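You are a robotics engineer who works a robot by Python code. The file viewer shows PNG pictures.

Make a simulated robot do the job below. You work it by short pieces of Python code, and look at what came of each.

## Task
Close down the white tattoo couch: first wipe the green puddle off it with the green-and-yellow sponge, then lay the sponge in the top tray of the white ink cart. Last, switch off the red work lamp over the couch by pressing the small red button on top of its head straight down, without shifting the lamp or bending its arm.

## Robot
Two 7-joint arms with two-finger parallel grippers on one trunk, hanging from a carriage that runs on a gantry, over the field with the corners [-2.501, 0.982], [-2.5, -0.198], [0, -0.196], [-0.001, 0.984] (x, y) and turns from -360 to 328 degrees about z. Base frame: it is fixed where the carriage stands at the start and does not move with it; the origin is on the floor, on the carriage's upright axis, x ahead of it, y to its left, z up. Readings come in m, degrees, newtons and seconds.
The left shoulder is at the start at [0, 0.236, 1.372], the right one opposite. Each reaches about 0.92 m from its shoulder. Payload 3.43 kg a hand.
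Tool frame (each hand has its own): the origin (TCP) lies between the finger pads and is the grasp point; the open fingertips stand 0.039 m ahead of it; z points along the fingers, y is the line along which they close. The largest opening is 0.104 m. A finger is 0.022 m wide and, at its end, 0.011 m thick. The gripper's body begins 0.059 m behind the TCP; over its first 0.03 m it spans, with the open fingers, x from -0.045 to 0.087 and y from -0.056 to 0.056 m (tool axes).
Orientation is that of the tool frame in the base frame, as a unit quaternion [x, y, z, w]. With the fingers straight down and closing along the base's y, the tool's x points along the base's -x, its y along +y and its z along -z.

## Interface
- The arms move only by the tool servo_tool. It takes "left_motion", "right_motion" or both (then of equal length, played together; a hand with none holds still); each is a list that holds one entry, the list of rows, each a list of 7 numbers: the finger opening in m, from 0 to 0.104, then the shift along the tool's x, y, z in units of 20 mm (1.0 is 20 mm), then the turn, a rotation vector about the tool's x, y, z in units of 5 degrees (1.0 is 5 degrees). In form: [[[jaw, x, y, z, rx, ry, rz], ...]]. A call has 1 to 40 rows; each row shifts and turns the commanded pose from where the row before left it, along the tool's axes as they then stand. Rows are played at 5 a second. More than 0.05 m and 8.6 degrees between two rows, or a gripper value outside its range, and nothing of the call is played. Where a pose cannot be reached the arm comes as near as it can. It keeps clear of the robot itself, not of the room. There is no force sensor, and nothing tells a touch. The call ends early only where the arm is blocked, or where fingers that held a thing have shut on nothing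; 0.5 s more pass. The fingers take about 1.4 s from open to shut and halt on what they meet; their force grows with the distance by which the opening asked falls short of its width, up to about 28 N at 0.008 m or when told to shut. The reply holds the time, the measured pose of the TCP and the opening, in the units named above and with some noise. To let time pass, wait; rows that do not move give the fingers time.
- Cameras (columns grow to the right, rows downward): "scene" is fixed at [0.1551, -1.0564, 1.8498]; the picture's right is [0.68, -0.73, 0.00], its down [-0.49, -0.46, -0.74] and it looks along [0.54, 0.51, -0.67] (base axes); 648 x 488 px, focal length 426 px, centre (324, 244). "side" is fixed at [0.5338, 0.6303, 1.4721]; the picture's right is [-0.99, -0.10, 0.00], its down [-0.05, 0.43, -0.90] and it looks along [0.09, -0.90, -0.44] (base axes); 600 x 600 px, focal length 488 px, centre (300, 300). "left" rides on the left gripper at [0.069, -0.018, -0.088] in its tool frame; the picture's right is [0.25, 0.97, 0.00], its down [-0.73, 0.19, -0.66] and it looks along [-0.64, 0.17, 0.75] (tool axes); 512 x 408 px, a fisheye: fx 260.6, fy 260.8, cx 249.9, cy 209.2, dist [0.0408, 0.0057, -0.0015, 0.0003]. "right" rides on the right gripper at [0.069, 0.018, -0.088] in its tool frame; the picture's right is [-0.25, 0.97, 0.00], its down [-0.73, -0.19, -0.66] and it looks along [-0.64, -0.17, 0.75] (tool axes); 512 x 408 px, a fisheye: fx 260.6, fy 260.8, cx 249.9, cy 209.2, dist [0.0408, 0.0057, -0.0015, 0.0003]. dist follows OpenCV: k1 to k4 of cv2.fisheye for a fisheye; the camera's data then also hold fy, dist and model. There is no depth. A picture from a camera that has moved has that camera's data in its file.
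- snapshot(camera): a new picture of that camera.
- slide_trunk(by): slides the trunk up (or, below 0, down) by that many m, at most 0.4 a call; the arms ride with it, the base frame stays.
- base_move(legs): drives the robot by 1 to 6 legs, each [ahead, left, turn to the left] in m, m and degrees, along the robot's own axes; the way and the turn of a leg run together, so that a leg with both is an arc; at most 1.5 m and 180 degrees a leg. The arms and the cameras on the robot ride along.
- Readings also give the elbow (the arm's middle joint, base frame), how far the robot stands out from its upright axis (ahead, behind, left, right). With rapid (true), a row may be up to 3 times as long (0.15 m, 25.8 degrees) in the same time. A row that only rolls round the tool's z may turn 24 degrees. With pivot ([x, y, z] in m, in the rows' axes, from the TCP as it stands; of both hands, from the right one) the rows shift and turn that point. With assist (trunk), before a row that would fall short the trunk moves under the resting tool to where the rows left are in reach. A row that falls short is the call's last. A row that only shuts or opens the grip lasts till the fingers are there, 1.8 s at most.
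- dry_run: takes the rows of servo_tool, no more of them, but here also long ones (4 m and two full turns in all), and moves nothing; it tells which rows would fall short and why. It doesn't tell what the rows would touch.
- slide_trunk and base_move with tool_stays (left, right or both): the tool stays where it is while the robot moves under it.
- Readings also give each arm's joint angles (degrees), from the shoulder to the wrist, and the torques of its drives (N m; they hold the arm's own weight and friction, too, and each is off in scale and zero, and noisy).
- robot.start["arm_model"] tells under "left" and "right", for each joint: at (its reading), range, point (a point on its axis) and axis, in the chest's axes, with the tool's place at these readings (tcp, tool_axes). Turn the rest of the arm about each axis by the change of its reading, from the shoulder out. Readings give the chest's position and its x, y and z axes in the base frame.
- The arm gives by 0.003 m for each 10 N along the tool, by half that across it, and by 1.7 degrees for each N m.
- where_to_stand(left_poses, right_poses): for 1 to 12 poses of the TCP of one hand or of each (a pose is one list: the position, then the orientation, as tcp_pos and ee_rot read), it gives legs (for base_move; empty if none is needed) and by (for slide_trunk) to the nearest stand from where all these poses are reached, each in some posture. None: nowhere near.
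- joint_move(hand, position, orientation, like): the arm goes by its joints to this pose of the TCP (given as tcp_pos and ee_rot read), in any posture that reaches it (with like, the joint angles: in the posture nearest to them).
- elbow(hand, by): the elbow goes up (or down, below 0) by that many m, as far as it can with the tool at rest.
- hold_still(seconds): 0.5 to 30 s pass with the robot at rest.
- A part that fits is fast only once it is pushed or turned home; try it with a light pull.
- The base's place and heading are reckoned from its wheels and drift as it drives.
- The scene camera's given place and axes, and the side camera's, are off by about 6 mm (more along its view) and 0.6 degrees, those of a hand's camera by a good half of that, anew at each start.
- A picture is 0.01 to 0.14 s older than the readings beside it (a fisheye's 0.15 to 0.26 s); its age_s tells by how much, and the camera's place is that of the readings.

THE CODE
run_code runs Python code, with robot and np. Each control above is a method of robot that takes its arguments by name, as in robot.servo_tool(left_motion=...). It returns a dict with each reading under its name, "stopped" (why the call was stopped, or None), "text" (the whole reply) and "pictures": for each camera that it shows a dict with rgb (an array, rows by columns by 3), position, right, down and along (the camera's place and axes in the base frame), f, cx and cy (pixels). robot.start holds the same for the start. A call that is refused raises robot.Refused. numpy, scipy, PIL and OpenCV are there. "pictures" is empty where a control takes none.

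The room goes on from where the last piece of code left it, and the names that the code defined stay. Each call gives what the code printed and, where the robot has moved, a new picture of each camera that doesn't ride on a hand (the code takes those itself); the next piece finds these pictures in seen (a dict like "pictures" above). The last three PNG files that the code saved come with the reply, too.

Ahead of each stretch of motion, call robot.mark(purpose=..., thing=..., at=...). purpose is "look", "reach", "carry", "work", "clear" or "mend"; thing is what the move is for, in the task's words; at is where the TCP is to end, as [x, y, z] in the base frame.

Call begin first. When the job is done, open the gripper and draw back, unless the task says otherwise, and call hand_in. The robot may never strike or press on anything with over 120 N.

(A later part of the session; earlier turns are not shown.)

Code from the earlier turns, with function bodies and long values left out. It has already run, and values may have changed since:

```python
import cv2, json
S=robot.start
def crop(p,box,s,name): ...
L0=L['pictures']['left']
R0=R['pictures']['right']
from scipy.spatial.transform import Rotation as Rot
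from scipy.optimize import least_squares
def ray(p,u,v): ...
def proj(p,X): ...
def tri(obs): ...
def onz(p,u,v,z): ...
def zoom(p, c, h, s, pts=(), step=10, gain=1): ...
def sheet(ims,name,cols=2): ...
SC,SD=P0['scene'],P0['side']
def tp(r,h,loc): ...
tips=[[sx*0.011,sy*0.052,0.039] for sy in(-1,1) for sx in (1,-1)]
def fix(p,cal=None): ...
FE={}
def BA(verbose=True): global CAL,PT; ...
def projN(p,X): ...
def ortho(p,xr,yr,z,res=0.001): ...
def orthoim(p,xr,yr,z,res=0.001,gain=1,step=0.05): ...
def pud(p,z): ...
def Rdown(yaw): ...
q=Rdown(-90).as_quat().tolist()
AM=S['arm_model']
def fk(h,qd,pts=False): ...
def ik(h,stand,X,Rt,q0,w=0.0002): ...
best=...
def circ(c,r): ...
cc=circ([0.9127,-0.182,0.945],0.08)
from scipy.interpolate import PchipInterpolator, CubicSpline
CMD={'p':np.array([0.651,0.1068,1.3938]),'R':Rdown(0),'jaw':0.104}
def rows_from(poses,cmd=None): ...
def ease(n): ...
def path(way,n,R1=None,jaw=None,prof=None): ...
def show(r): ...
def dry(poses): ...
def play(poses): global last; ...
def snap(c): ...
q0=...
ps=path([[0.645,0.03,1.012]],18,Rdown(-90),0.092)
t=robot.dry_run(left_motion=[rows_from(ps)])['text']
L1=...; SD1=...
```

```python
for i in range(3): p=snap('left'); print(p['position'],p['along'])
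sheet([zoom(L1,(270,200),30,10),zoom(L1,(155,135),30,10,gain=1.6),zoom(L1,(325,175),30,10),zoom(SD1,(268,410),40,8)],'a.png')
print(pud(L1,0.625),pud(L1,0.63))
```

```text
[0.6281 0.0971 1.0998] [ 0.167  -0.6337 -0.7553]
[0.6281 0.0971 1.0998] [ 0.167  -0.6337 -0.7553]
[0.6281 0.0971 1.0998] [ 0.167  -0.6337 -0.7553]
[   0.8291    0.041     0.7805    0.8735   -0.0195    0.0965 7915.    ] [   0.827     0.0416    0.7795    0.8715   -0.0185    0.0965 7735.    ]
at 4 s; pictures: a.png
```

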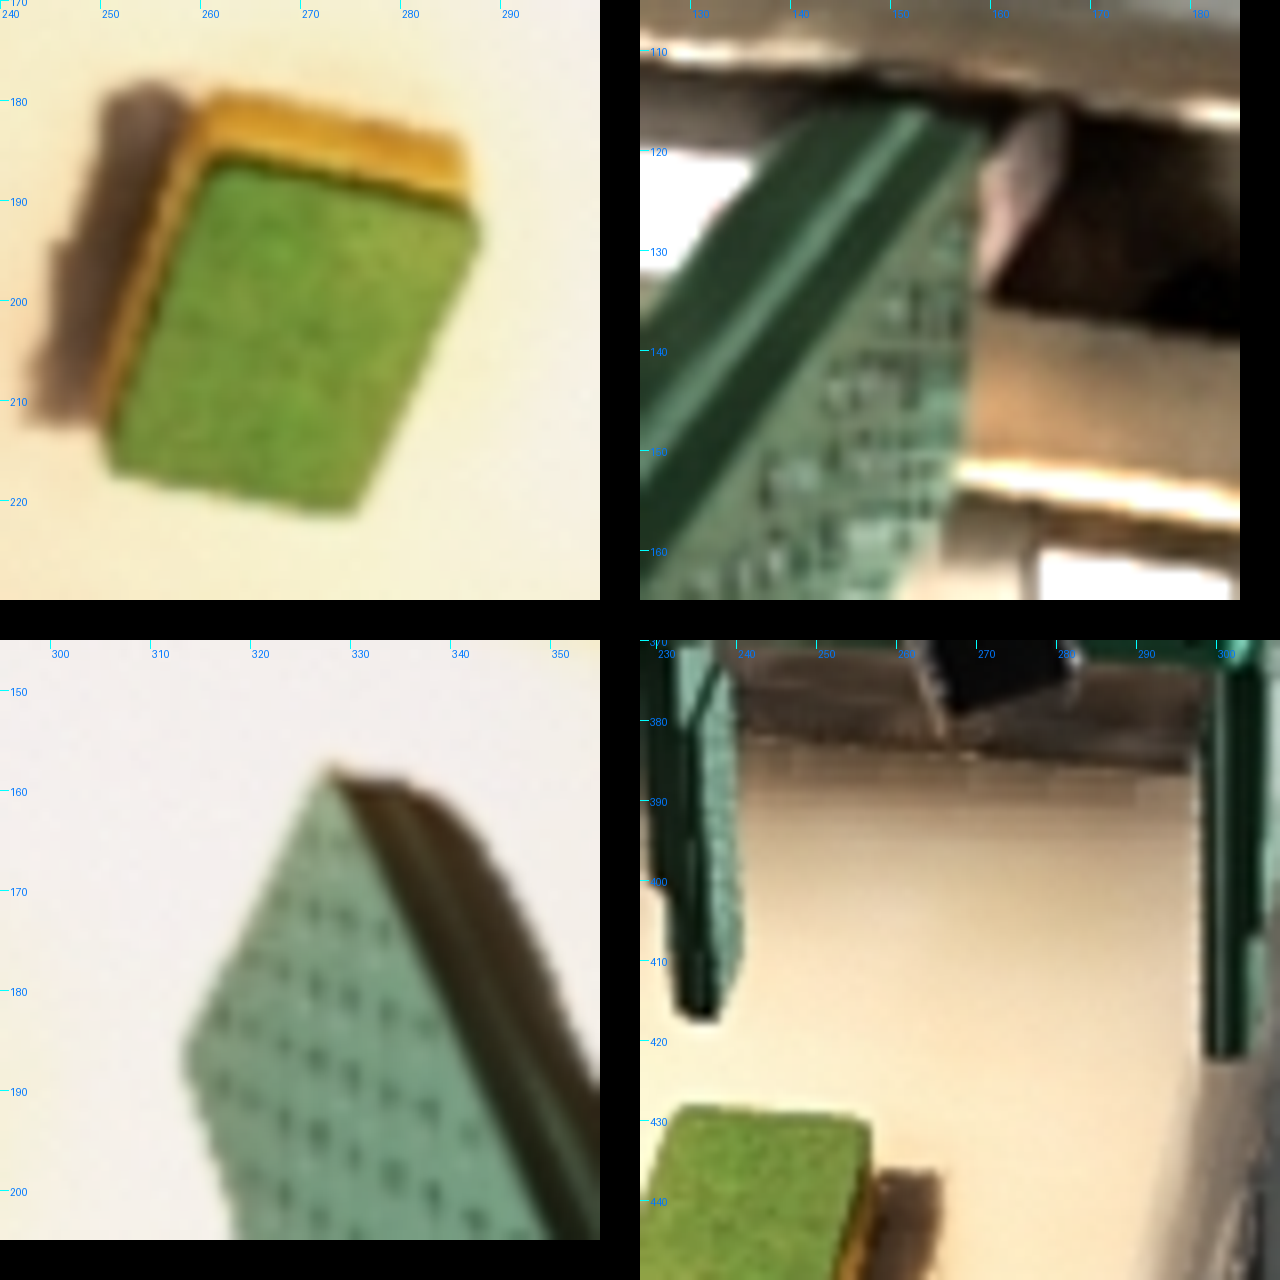

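```python
def camM(p): return np.array([p['right'],p['down'],p['along']]).T
RC={'left':Rdown(0).as_matrix().T@camM(L0),'right':Rot.from_quat(S['right_ee_rot']).as_matrix().T@camM(R0)}
OC={'left':np.array([0.069,-0.018,-0.088]),'right':np.array([0.069,0.018,-0.088])}
def hand(p):
    M=camM(p)@RC[p['name']].T; return p['position']-M@OC[p['name']],M
def hp(p,loc):
    t,M=hand(p); return t+M@np.array(loc)
KN=[(SD,(228.9,196.8),hp(L0,[0,0.062,0.039])),(SD,(252.2,173.5),hp(L0,[0,-0.052,0.039])),
(SC,(150.3,104.1),hp(L0,[0,-0.062,0.039])),(SC,(129.1,92.7),hp(L0,[0,0.052,0.039])),
(SC,(119,337.8),hp(R0,[0,-0.062,0.039])),(SD,(490,382.5),hp(R0,[0,0.062,0.039])),(SD,(475.5,348.7),hp(R0,[0,-0.052,0.039])),
(SD,(238,417.8),hp(L1,[0.011,0.046,0.039])),(SD,(298,422.5),hp(L1,[0.011,-0.046,0.039])),(SC,(173,226.3),hp(L1,[-0.011,-0.046,0.039])),(SC,(198,213),hp(L1,[-0.011,0.046,0.039]))]
for uv,t in zip([(149.8,115),(147.6,150),(335.6,158),(321,186.8)],tips): KN.append((L0,uv,hp(L0,t)))
for uv,t in zip([(160.6,166.5),(175.5,195),(344,124.5),(346.2,158.8)],tips): KN.append((R0,uv,hp(R0,t)))
for uv,t in zip([(159.7,117.8),(328,157),(313,186.3)],[[.011,-.046,.039],[.011,.046,.039],[-.011,.046,.039]]): KN.append((L1,uv,hp(L1,t)))
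for k,uv in (('sp-+',(261,186)),('sp++',(289,191.6)),('sp+-',(275.7,222.2)),('sp--',(249.7,217.2))): FE[k].append((L1,uv))
FE['pud']=[(p,proj(fix(p),[*pud(p,0.625)[:2],0.625])) for p in (SC,L0,L1)]
BA()
print([onz(fix(L1),*uv,0.625) for uv in ((260,178.5),(286.5,183.3))],[onz(fix(SD),*uv,0.625) for uv in ((225,464.3),(250,466))])
```

```text
scene [ 0.1925 -0.8141 16.2102] [-0.0541 -0.1727  0.2731]
side [2.0001 0.8967 0.8735] [-0.0422 -0.1771 -0.2494]
left [3.9285 1.0806 3.1374] [ 0.0123  0.0393 -0.0178]
right [-1.2856 -2.7303  0.0616] [ 0.1721 -0.0934 -0.1789]
sp++ [ 0.7998 -0.208   0.6533] [1.5 1.7 2.4] [[-0.1, 0.1], [-0.0, 0.2], [-0.6, 0.0], [0.4, -0.1], [-0.0, 0.1]]
sp-+ [ 0.7374 -0.2081  0.6542] [1.3 1.6 2.3] [[-0.7, 0.2], [-0.1, -0.3], [-0.1, 0.3], [-0.2, -0.1], [0.2, -0.2]]
sp-- [ 0.7376 -0.3004  0.6545] [1.5 1.8 2.3] [[-0.5, 0.1], [0.3, 0.1], [-0.3, 0.4], [-0.1, -0.1], [0.3, 0.0]]
sp+- [ 0.8013 -0.3012  0.6538] [1.6 1.9 2.3] [[0.2, 0.0], [0.4, 0.1], [0.0, 0.1], [0.1, 0.1], [0.2, 0.1]]
button [ 0.9115 -0.1819  1.1066] [1.7 2.4 1.7] [[-0.2, 0.3], [-0.1, -0.1]]
pivot [ 0.9002 -0.2623  1.0481] [1.9 2.1 1.8] [[0.2, -0.3], [-0.6, -0.2], [0.0, -1.6]]
roll [ 0.4306 -0.3344  0.7284] [1.3 1.6 2.1] [[-0.1, 0.1], [-0.1, -0.1], [0.1, -0.0]]
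tip_or [ 0.3046 -0.4806  0.8222] [1.4 4.4 3.5] [[-0.1, -0.2], [0.1, -0.1]]
tip_red [ 0.2693 -0.4917  0.8234] [1.4 5.2 3.9] [[0.1, 0.1], [-0.0, 0.1]]
tip_br [ 0.2981 -0.3549  0.8246] [1.2 1.7 2.2] [[0.0, -0.0], [-0.0, -0.0]]
tin [ 0.5172 -0.3502  0.6988] [2.1 1.8 3. ] [[0.0, -0.2], [-0.1, -0.1]]
nozzle [ 0.3825 -0.5075  0.805 ] [1.4 2.1 1.9] [[0.3, -0.3], [0.3, 0.4], [-0.2, 0.1]]
traycorner [ 0.175  -0.2777  0.7725] [1.2 1.4 2.4] [[0.2, -0.4], [0.6, 0.5], [-0.3, 0.2]]
pud [0.8297 0.0432 0.6228] [2.1 1.3 4.7] [[-0.1, 0.2], [-0.0, -0.2], [0.2, 0.1]]
[[0.6, 0.3], [0.2, -0.0], [0.0, -0.2], [-0.0, -0.4], [-0.2, 0.3], [-0.8, -1.1], [-0.1, -0.7], [0.2, 0.6], [-1.2, -0.0], [0.9, 0.3], [0.1, 0.4], [0.1, 0.3], [0.4, 1.4], [0.7, 0.4], [-0.0, 1.6], [0.4, -0.3], [0.8, 0.1], [-0.1, -0.7], [-0.1, 0.1], [1.2, -0.6], [-1.0, -1.3], [-0.8, -0.1]]
[array([ 0.7362, -0.2097,  0.625 ]), array([ 0.7969, -0.2065,  0.625 ])] [array([ 0.798 , -0.2076,  0.625 ]), array([ 0.7387, -0.2088,  0.625 ])]
at 4 s; pictures: none, as the robot has not moved
```

```python
robot.mark(purpose='reach',thing='green-and-yellow sponge',at=[0.769,-0.254,0.672])
r2=robot.base_move(legs=[[0,0,-85]],tool_stays='left'); show(r2); print(r2['text'][:400])
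L2,R2=snap('left'),snap('right'); print(hand(L2),hand(R2)[0])
sheet([zoom(fix(L2),(256,204),256,2,[PT[k] for k in PT],step=50),zoom(fix(R2),(256,204),256,2,[hand(R2)[0]-[0,0,d] for d in (0.1,0.2,0.35,1.0)],step=50,gain=1.3)],'a.png')
```

```text
stopped: None
  clock 16.3
  left_tcp_pos [0.6444, 0.0272, 1.0123]
  left_ee_rot [0.709, 0.705, 0.0, 0.002]
  left_gripper_width 0.092
  left_joint angles [86.3, -27.1, 61.0, 79.0, 119.5, 148.5, 28.0]
  left_joint torques [-0.65, 9.64, 13.9, 11.69, 0.23, 0.12, -0.09]
  left_elbow [0.282, 0.0198, 1.1145]
  right_tcp_pos [-0.16, -0.2885, 0.9999]
  robot x, y, heading [-0.003, -0.002, -85.4]
  chest position [-0.0003, -0.0004, 1.3727]
clock: 16.3
left_tcp_pos: [0.6444, 0.0272, 1.0123]
left_ee_rot: [0.709, 0.705, 0.0, 0.002]
left_gripper_width: 0.092
left_joint angles: [86.3, -27.1, 61.0, 79.0, 119.5, 148.5, 28.0]
left_joint torques: [-0.65, 9.64, 13.9, 11.69, 0.23, 0.12, -0.09]
left_elbow: [0.282, 0.0198, 1.1145]
right_tcp_pos: [-0.16, -0.2885, 0.9999]
right_ee_rot: [0.677, 0.736, 0.0, 0.001]
right_gripper_width: 0.1042
right_j
(array([0.6447, 0.0273, 1.0117]), array([[ 0.0064,  1.    ,  0.0009],
       [ 1.    , -0.0064, -0.0018],
       [-0.0018,  0.001 , -1.    ]])) [-0.1602 -0.2886  0.9988]
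at 16 s; pictures: scene, side
```

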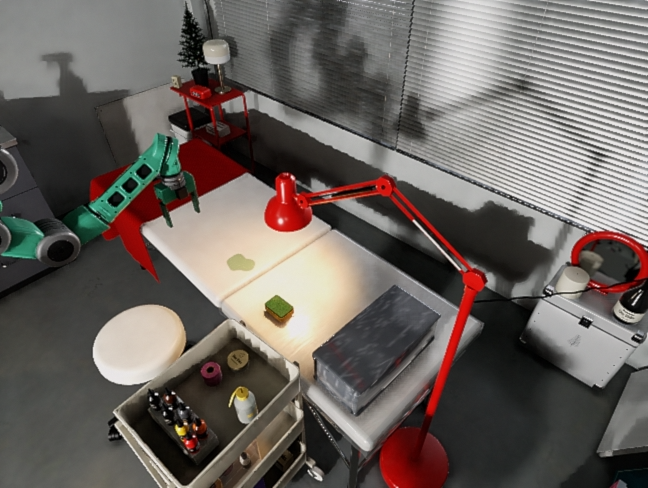

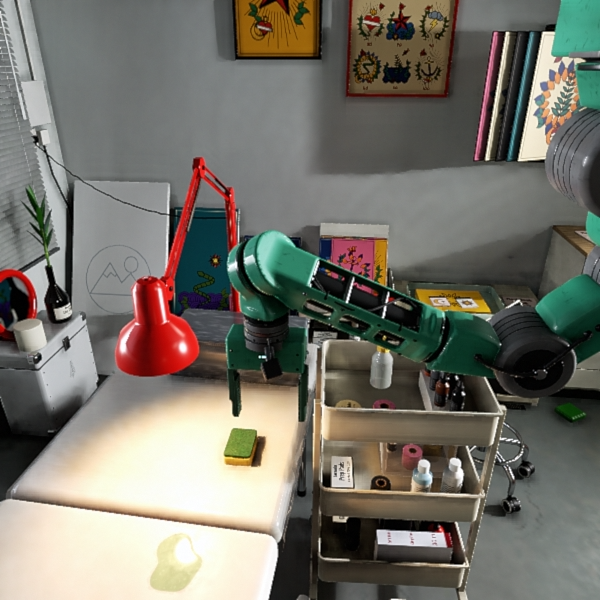

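View /workdir/runs/start0/a.png

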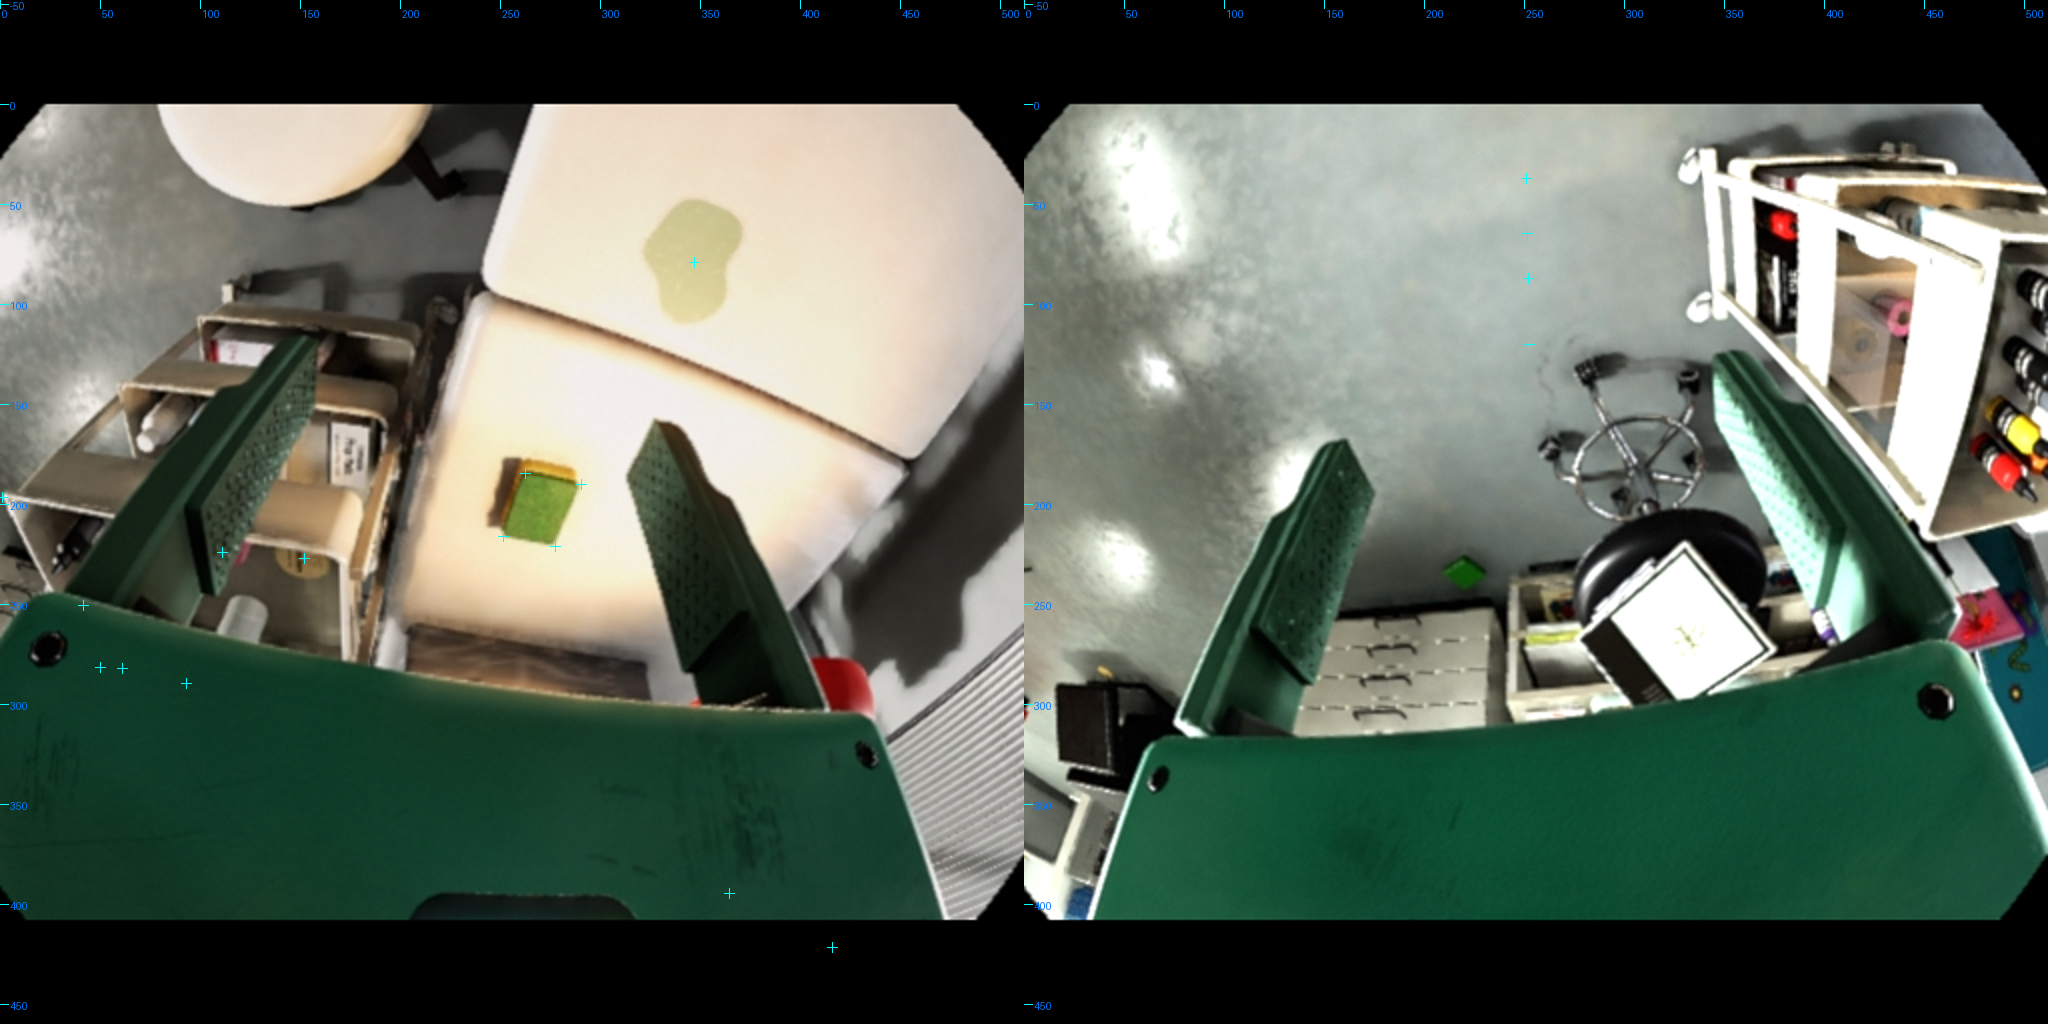

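```python
r3=robot.slide_trunk(by=-0.29); show(r3)
def sync(r):
    CMD.update(p=np.array(r['left_tcp_pos']),R=Rot.from_quat(r['left_ee_rot']))
sync(r3)
RG=Rdown(-89.7)
ps=path([[0.70,-0.14,0.724],[0.768,-0.253,0.713]],13,RG)
t=robot.dry_run(left_motion=[rows_from(ps)])['text']; print(t)
if t.startswith('every row') and r3['stopped'] is None:
    r4=play(ps)
    L4,SC4,SD4=snap('left'),snap('scene'),snap('side'); print(hand(L4))
    zoom(fix(L4),(256,204),256,2,[PT[k] for k in PT],step=50).save('a.png')
    T=[hp(L4,[sx*0.011,sy*0.046,0.039]) for sy in(-1,1) for sx in (1,-1)]
    sheet([zoom(fix(c),proj(fix(c),r4['left_tcp_pos'])+[0,12],h,s,T) for c,h,s in((SC4,35,10),(SD4,44,8))],'b.png')
```

```text
stopped: None
  clock 20.3
  left_tcp_pos [0.6453, 0.027, 0.7229]
  left_ee_rot [0.71, 0.705, -0.001, 0.0]
  left_gripper_width 0.092
  left_joint angles [86.3, -26.6, 59.7, 79.8, 119.5, 148.5, 28.0]
  left_joint torques [-0.92, 10.33, 13.69, 11.74, 0.31, 0.06, -0.04]
  left_elbow [0.284, 0.0215, 0.8273]
  right_tcp_pos [-0.1593, -0.2867, 0.7114]
  robot x, y, heading [-0.003, -0.002, -85.4]
  chest position [0.0002, 0.0006, 1.085]
every row is in reach
stopped: None
  clock 23.3
  left_tcp_pos [0.7664, -0.252, 0.7139]
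  left_ee_rot [0.706, 0.709, -0.001, 0.002]
  left_gripper_width 0.092
  left_joint angles [58.1, 25.6, 28.2, 50.1, 132.7, 130.6, 69.9]
  left_joint torques [-0.98, 19.86, 15.88, 12.05, 0.32, 0.11, -0.1]
  left_elbow [0.4344, -0.0807, 0.8717]
  right_tcp_pos [-0.1594, -0.2867, 0.7111]
  robot x, y, heading [-0.003, -0.002, -85.4]
  chest position [0.0002, 0.0007, 1.085]
  cmd [ 0.768 -0.253  0.713] rot err [-0.2427 -0.0816 -0.057 ]
(array([ 0.766 , -0.253 ,  0.7126]), array([[-0.0033,  1.    ,  0.0004],
       [ 1.0001,  0.0033, -0.0051],
       [-0.0051,  0.0005, -1.    ]]))
at 23 s; pictures: scene, side, a.png, b.png
```

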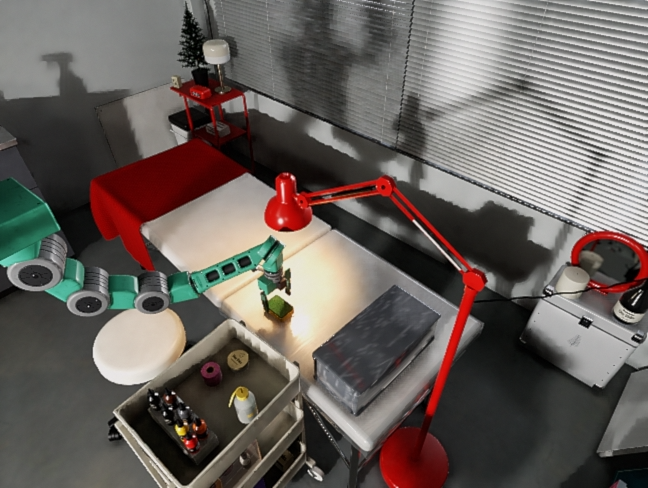

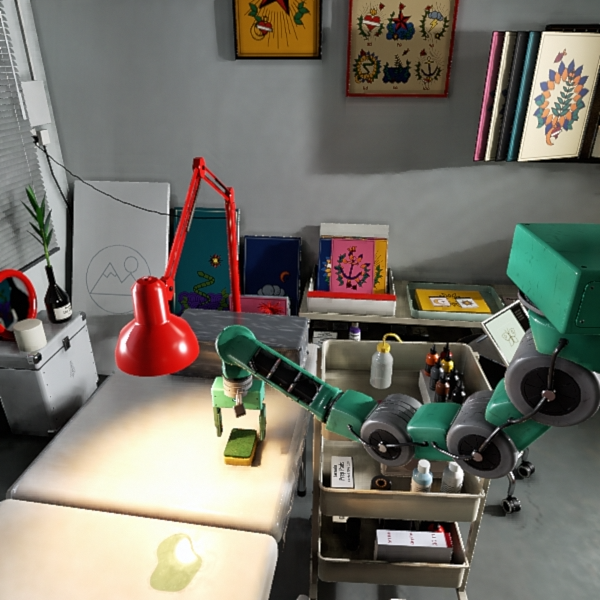

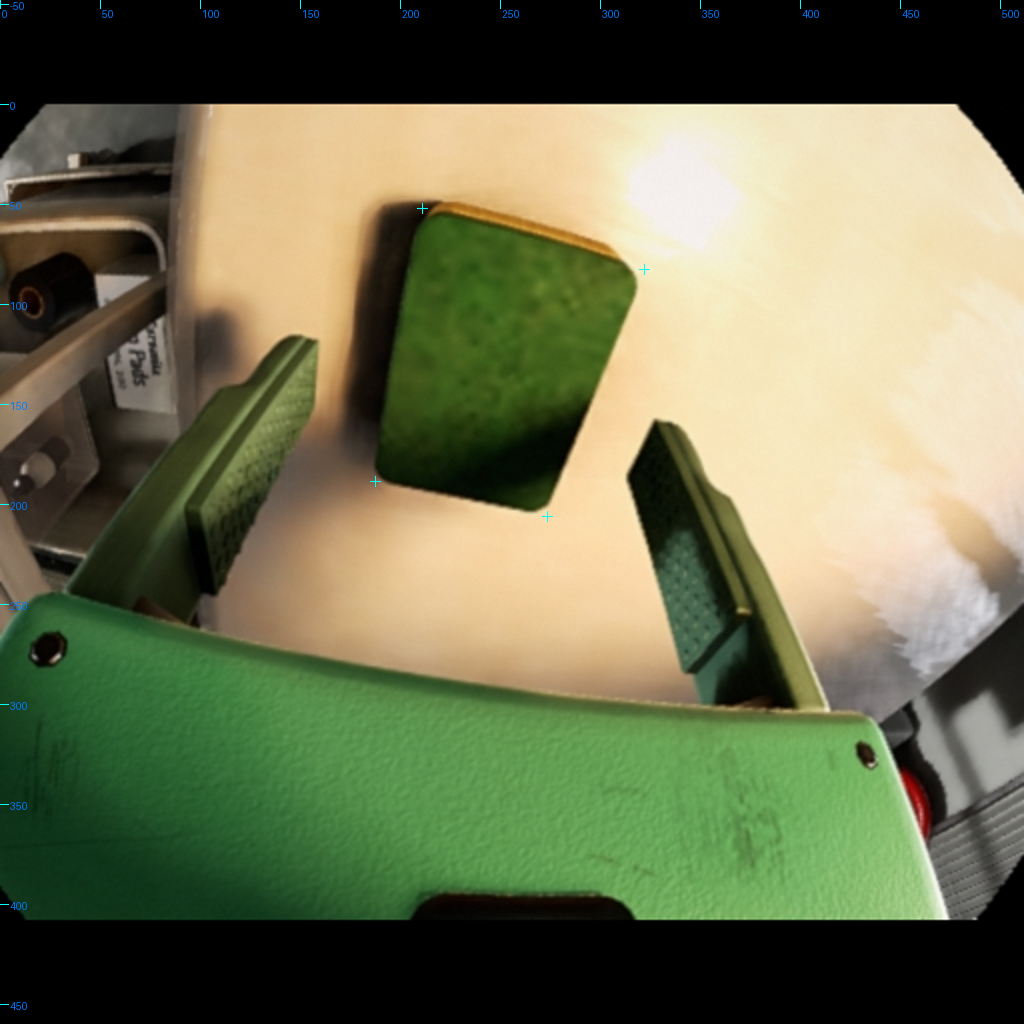

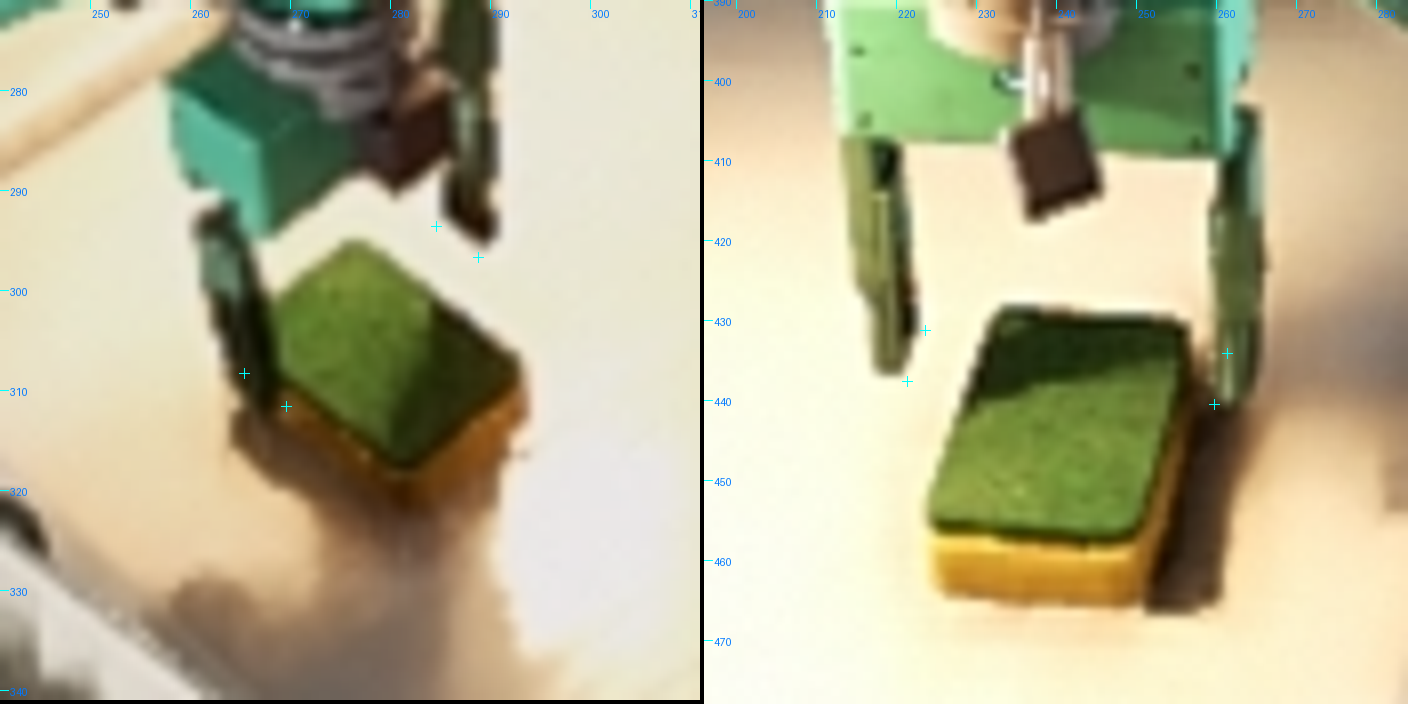

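```python
def sponge_top(p,c,z):
    a,X,Y=ortho(p,(c[0]-0.038,c[0]+0.038),(c[1]-0.065,c[1]+0.065),z,0.0005); a=a.astype(float)
    m=((a[...,1]>a[...,0]*1.08)|(a.sum(-1)<70)).astype(np.uint8)
    m=cv2.morphologyEx(m,cv2.MORPH_OPEN,np.ones((9,9),np.uint8))
    n=m.shape[0]; out=[]
    for i in (int(n*.3),int(n*.7)): out.append((Y[i,0].round(3),X[i][m[i]>0].min(),X[i][m[i]>0].max()))
    for j in (45,105): out.append((X[0,j].round(3),Y[:,j][m[:,j]>0].min(),Y[:,j][m[:,j]>0].max()))
    return np.array(out)
print(sponge_top(L4,(0.769,-0.2545),0.654))
d=np.array([0.7685,-0.254,0.672])-hand(L4)[0]
RG=Rot.from_euler('x',0.25,degrees=True)*RG
ps=path([CMD['p']+d],6,RG)
ps+=[(ps[-1][0],RG,0.045)]
r5=play(ps)
L5,SC5,SD5=snap('left'),snap('scene'),snap('side'); print(hand(L5))
zoom(fix(L5),(256,204),256,2,step=50).save('a.png')
sheet([zoom(fix(c),proj(fix(c),r5['left_tcp_pos'])+[0,5],h,s) for c,h,s in((SC5,35,10),(SD5,44,8))],'b.png')
```

```text
[[-0.229   0.7322  0.7992]
 [-0.281   0.7362  0.7982]
 [ 0.754  -0.2993 -0.2088]
 [ 0.784  -0.2993 -0.2088]]
stopped: None
  clock 26.1
  left_tcp_pos [0.7689, -0.2543, 0.6725]
  left_ee_rot [0.706, 0.708, 0.003, 0.001]
  left_gripper_width 0.0469
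  left_joint angles [58.0, 27.1, 23.0, 48.8, 137.5, 122.4, 75.1]
  left_joint torques [-0.84, 20.32, 15.46, 11.82, 0.2, 0.2, -0.1]
  left_elbow [0.4331, -0.0838, 0.8673]
  right_tcp_pos [-0.1593, -0.2868, 0.711]
  robot x, y, heading [-0.003, -0.002, -85.4]
  chest position [0.0003, 0.0006, 1.085]
  cmd [ 0.7705 -0.254   0.6724] rot err [-0.0871 -0.3234 -0.1386]
(array([ 0.7697, -0.2535,  0.6719]), array([[-0.0048,  1.    ,  0.0039],
       [ 1.    ,  0.0049,  0.0009],
       [ 0.001 ,  0.004 , -1.    ]]))
at 26 s; pictures: scene, side, a.png, b.png
```

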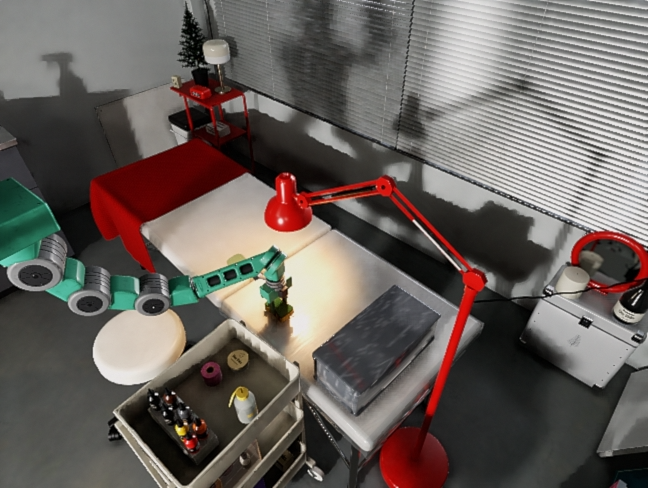

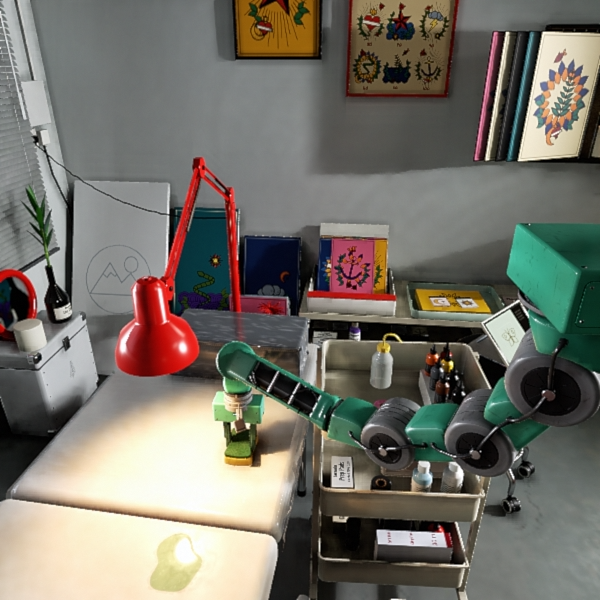

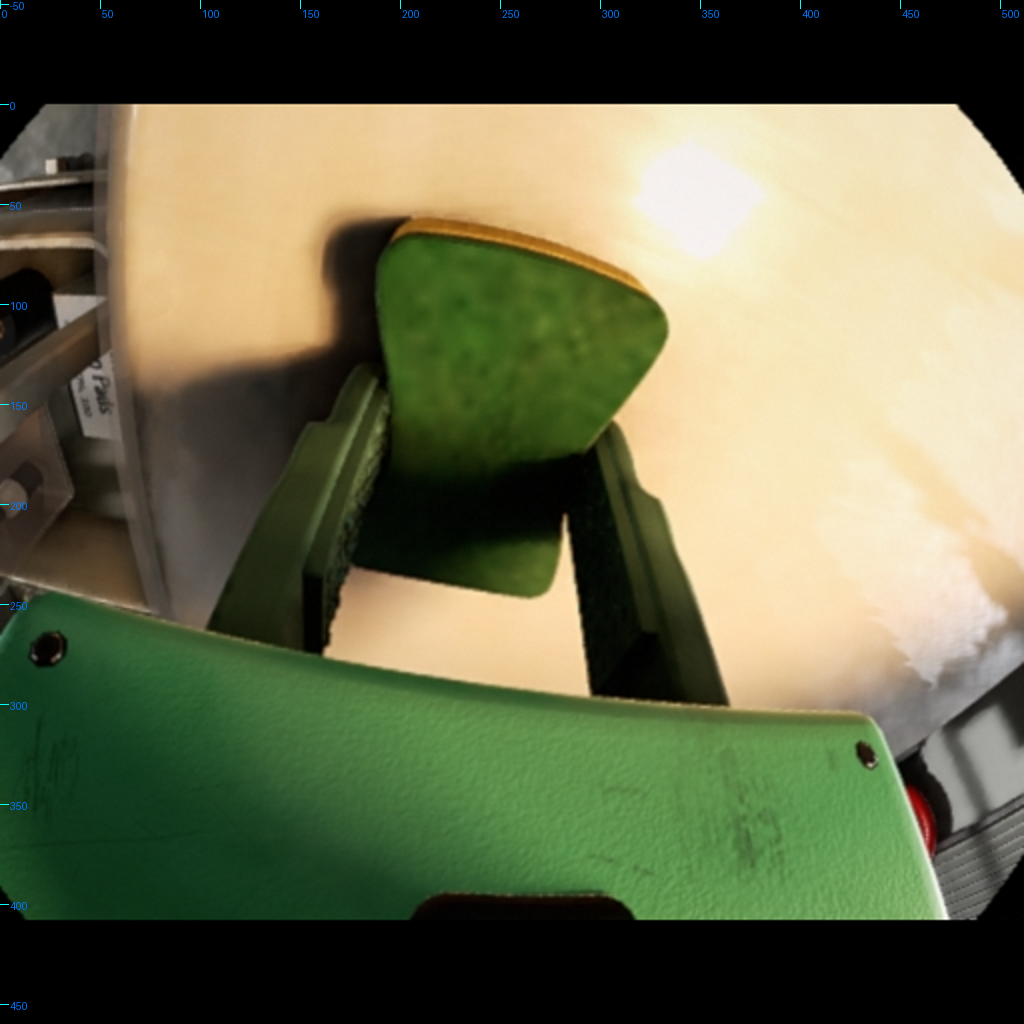

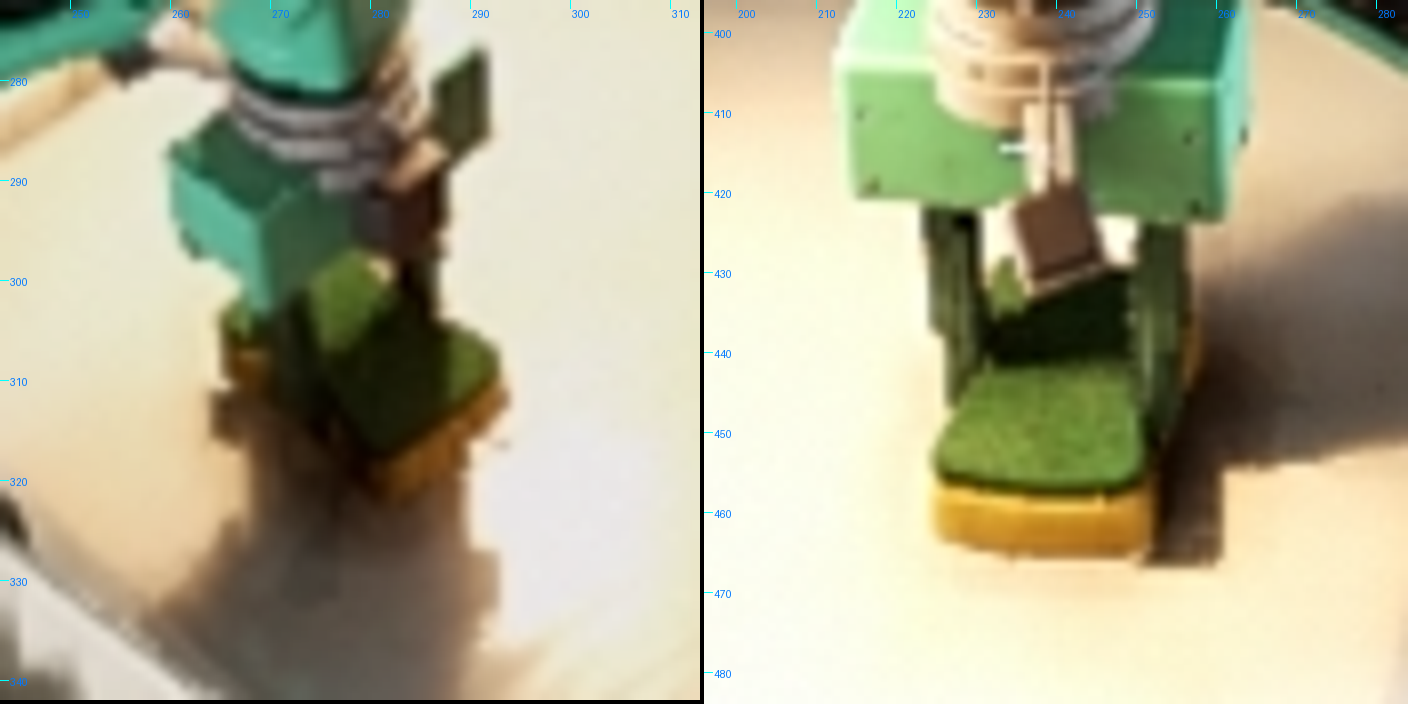

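```python
robot.mark(purpose='carry',thing='green-and-yellow sponge',at=[0.747,0.014,0.669])
ps=path([[0.768,-0.245,0.692],[0.755,-0.18,0.702],[0.746,-0.04,0.70],[0.747,0.008,0.686],[0.748,0.014,0.669]],17,RG,0.039)
t=robot.dry_run(left_motion=[rows_from(ps)])['text']; print(t)
if t.startswith('every row'):
    r6=play(ps)
    L6,SC6,SD6=snap('left'),snap('scene'),snap('side'); print(hand(L6))
    zoom(fix(L6),(256,204),256,2,step=50).save('a.png')
    sheet([zoom(fix(c),proj(fix(c),r6['left_tcp_pos'])+[0,5],h,s) for c,h,s in((SC6,44,8),(SD6,70,5))],'b.png')
```

```text
every row is in reach
stopped: None
  clock 29.8
  left_tcp_pos [0.7487, 0.0133, 0.6718]
  left_ee_rot [0.706, 0.708, 0.003, -0.001]
  left_gripper_width 0.0411
  left_joint angles [84.4, 2.7, 36.9, 65.4, 130.9, 132.7, 42.1]
  left_joint torques [-0.48, 13.97, 13.68, 11.01, 0.13, -0.06, 0.0]
  left_elbow [0.376, 0.0207, 0.8246]
  right_tcp_pos [-0.159, -0.287, 0.711]
  robot x, y, heading [-0.003, -0.002, -85.4]
  chest position [0.0005, 0.0004, 1.0851]
  cmd [0.748 0.014 0.669] rot err [ 0.0746 -0.1609 -0.1383]
(array([0.7503, 0.0131, 0.6687]), array([[-0.0033,  1.0001,  0.0012],
       [ 1.    ,  0.0035,  0.0039],
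       [ 0.0039,  0.0013, -1.    ]]))
at 30 s; pictures: scene, side, a.png, b.png
```

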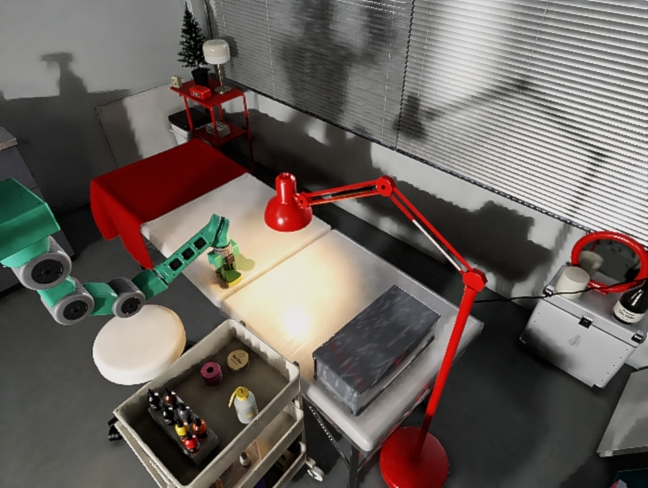

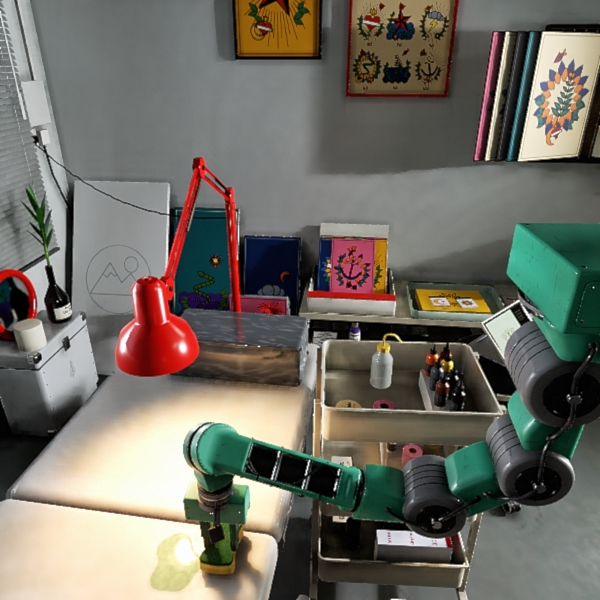

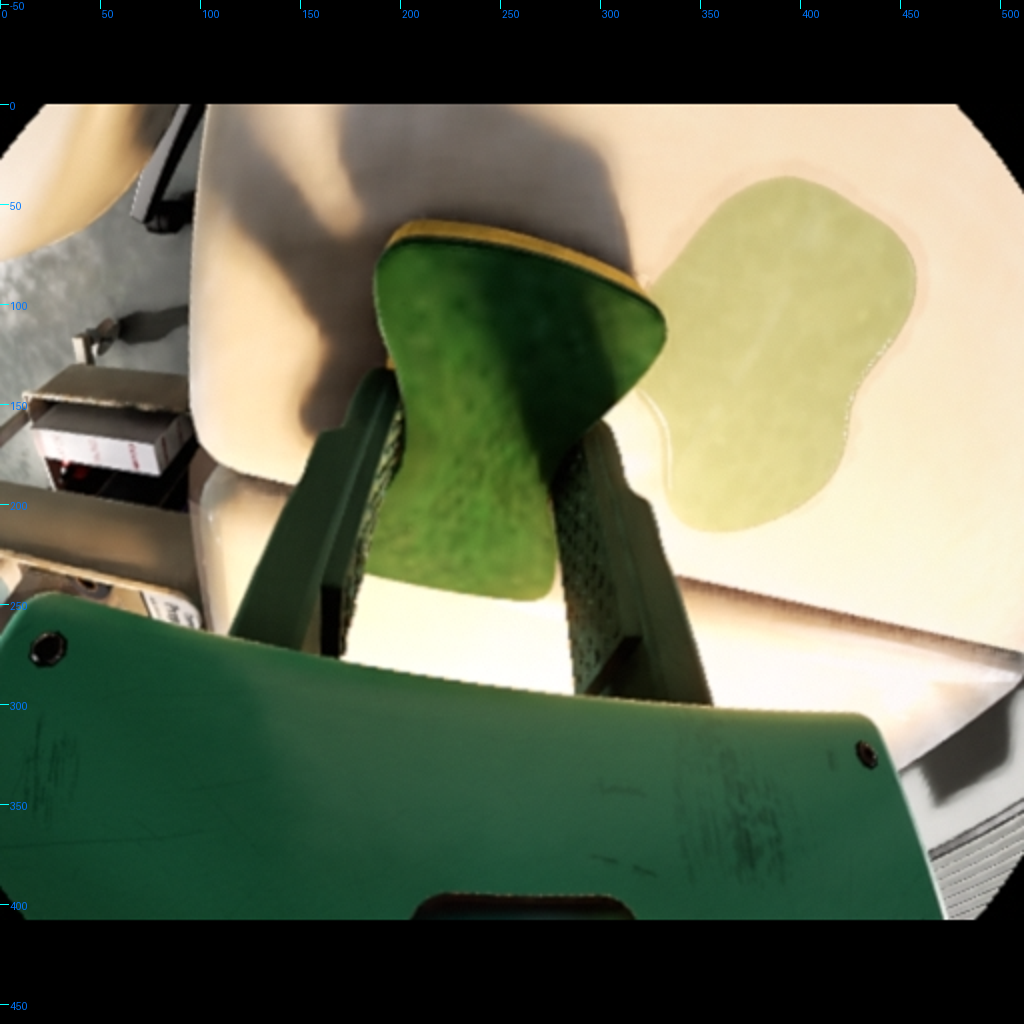

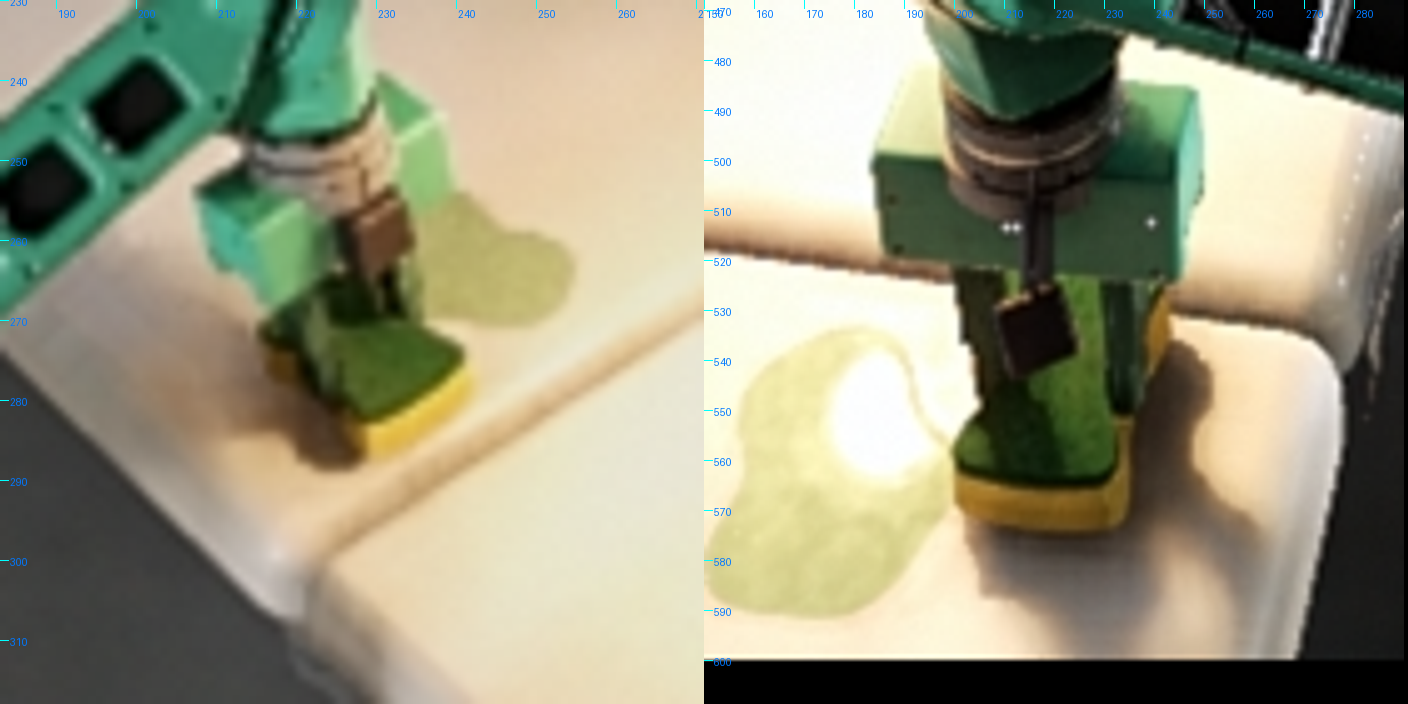

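```python
def trap(n,k=3):
    v=np.minimum(1,np.minimum(np.arange(1,n+1),np.arange(n,0,-1))/k); return np.cumsum(v)/v.sum()
zw=0.6683
way=[[0.78,0.014,zw],[0.855,0.014,zw],[0.875,0.016,zw],[0.886,0.04,zw],[0.875,0.066,zw],[0.855,0.069,zw],[0.80,0.069,zw],[0.752,0.069,zw]]
ps=path(way,36,prof=trap(36))
t=robot.dry_run(left_motion=[rows_from(ps)])['text']; print(t)
if t.startswith('every row'):
    robot.mark(purpose='work',thing='green puddle',at=way[-1])
    r7=play(ps)
    L7,SC7,SD7=snap('left'),snap('scene'),snap('side'); print(hand(L7))
    zoom(fix(L7),(256,204),256,2,step=50).save('a.png')
    sheet([zoom(fix(c),proj(fix(c),[0.81,0.04,0.64]),h,s) for c,h,s in((SC7,44,8),(SD7,70,5))],'b.png')
```

```text
every row is in reach
stopped: None
  clock 37.4
  left_tcp_pos [0.7523, 0.07, 0.6674]
  left_ee_rot [0.706, 0.708, 0.003, -0.001]
  left_gripper_width 0.0411
  left_joint angles [90.6, 3.0, 38.5, 62.7, 132.1, 130.8, 37.2]
  left_joint torques [-0.99, 14.29, 13.86, 10.88, 0.06, 0.38, -0.12]
  left_elbow [0.3795, 0.0339, 0.8268]
  right_tcp_pos [-0.1588, -0.2867, 0.7109]
  robot x, y, heading [-0.003, -0.002, -85.4]
  chest position [0.0, 0.0006, 1.086]
  cmd [0.752  0.069  0.6683] rot err [ 0.0746 -0.1609 -0.1383]
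(array([0.7523, 0.0684, 0.6691]), array([[-0.0036,  1.    ,  0.0027],
       [ 1.    ,  0.0037,  0.0066],
       [ 0.0066,  0.0028, -1.    ]]))
at 38 s; pictures: scene, side, a.png, b.png
```

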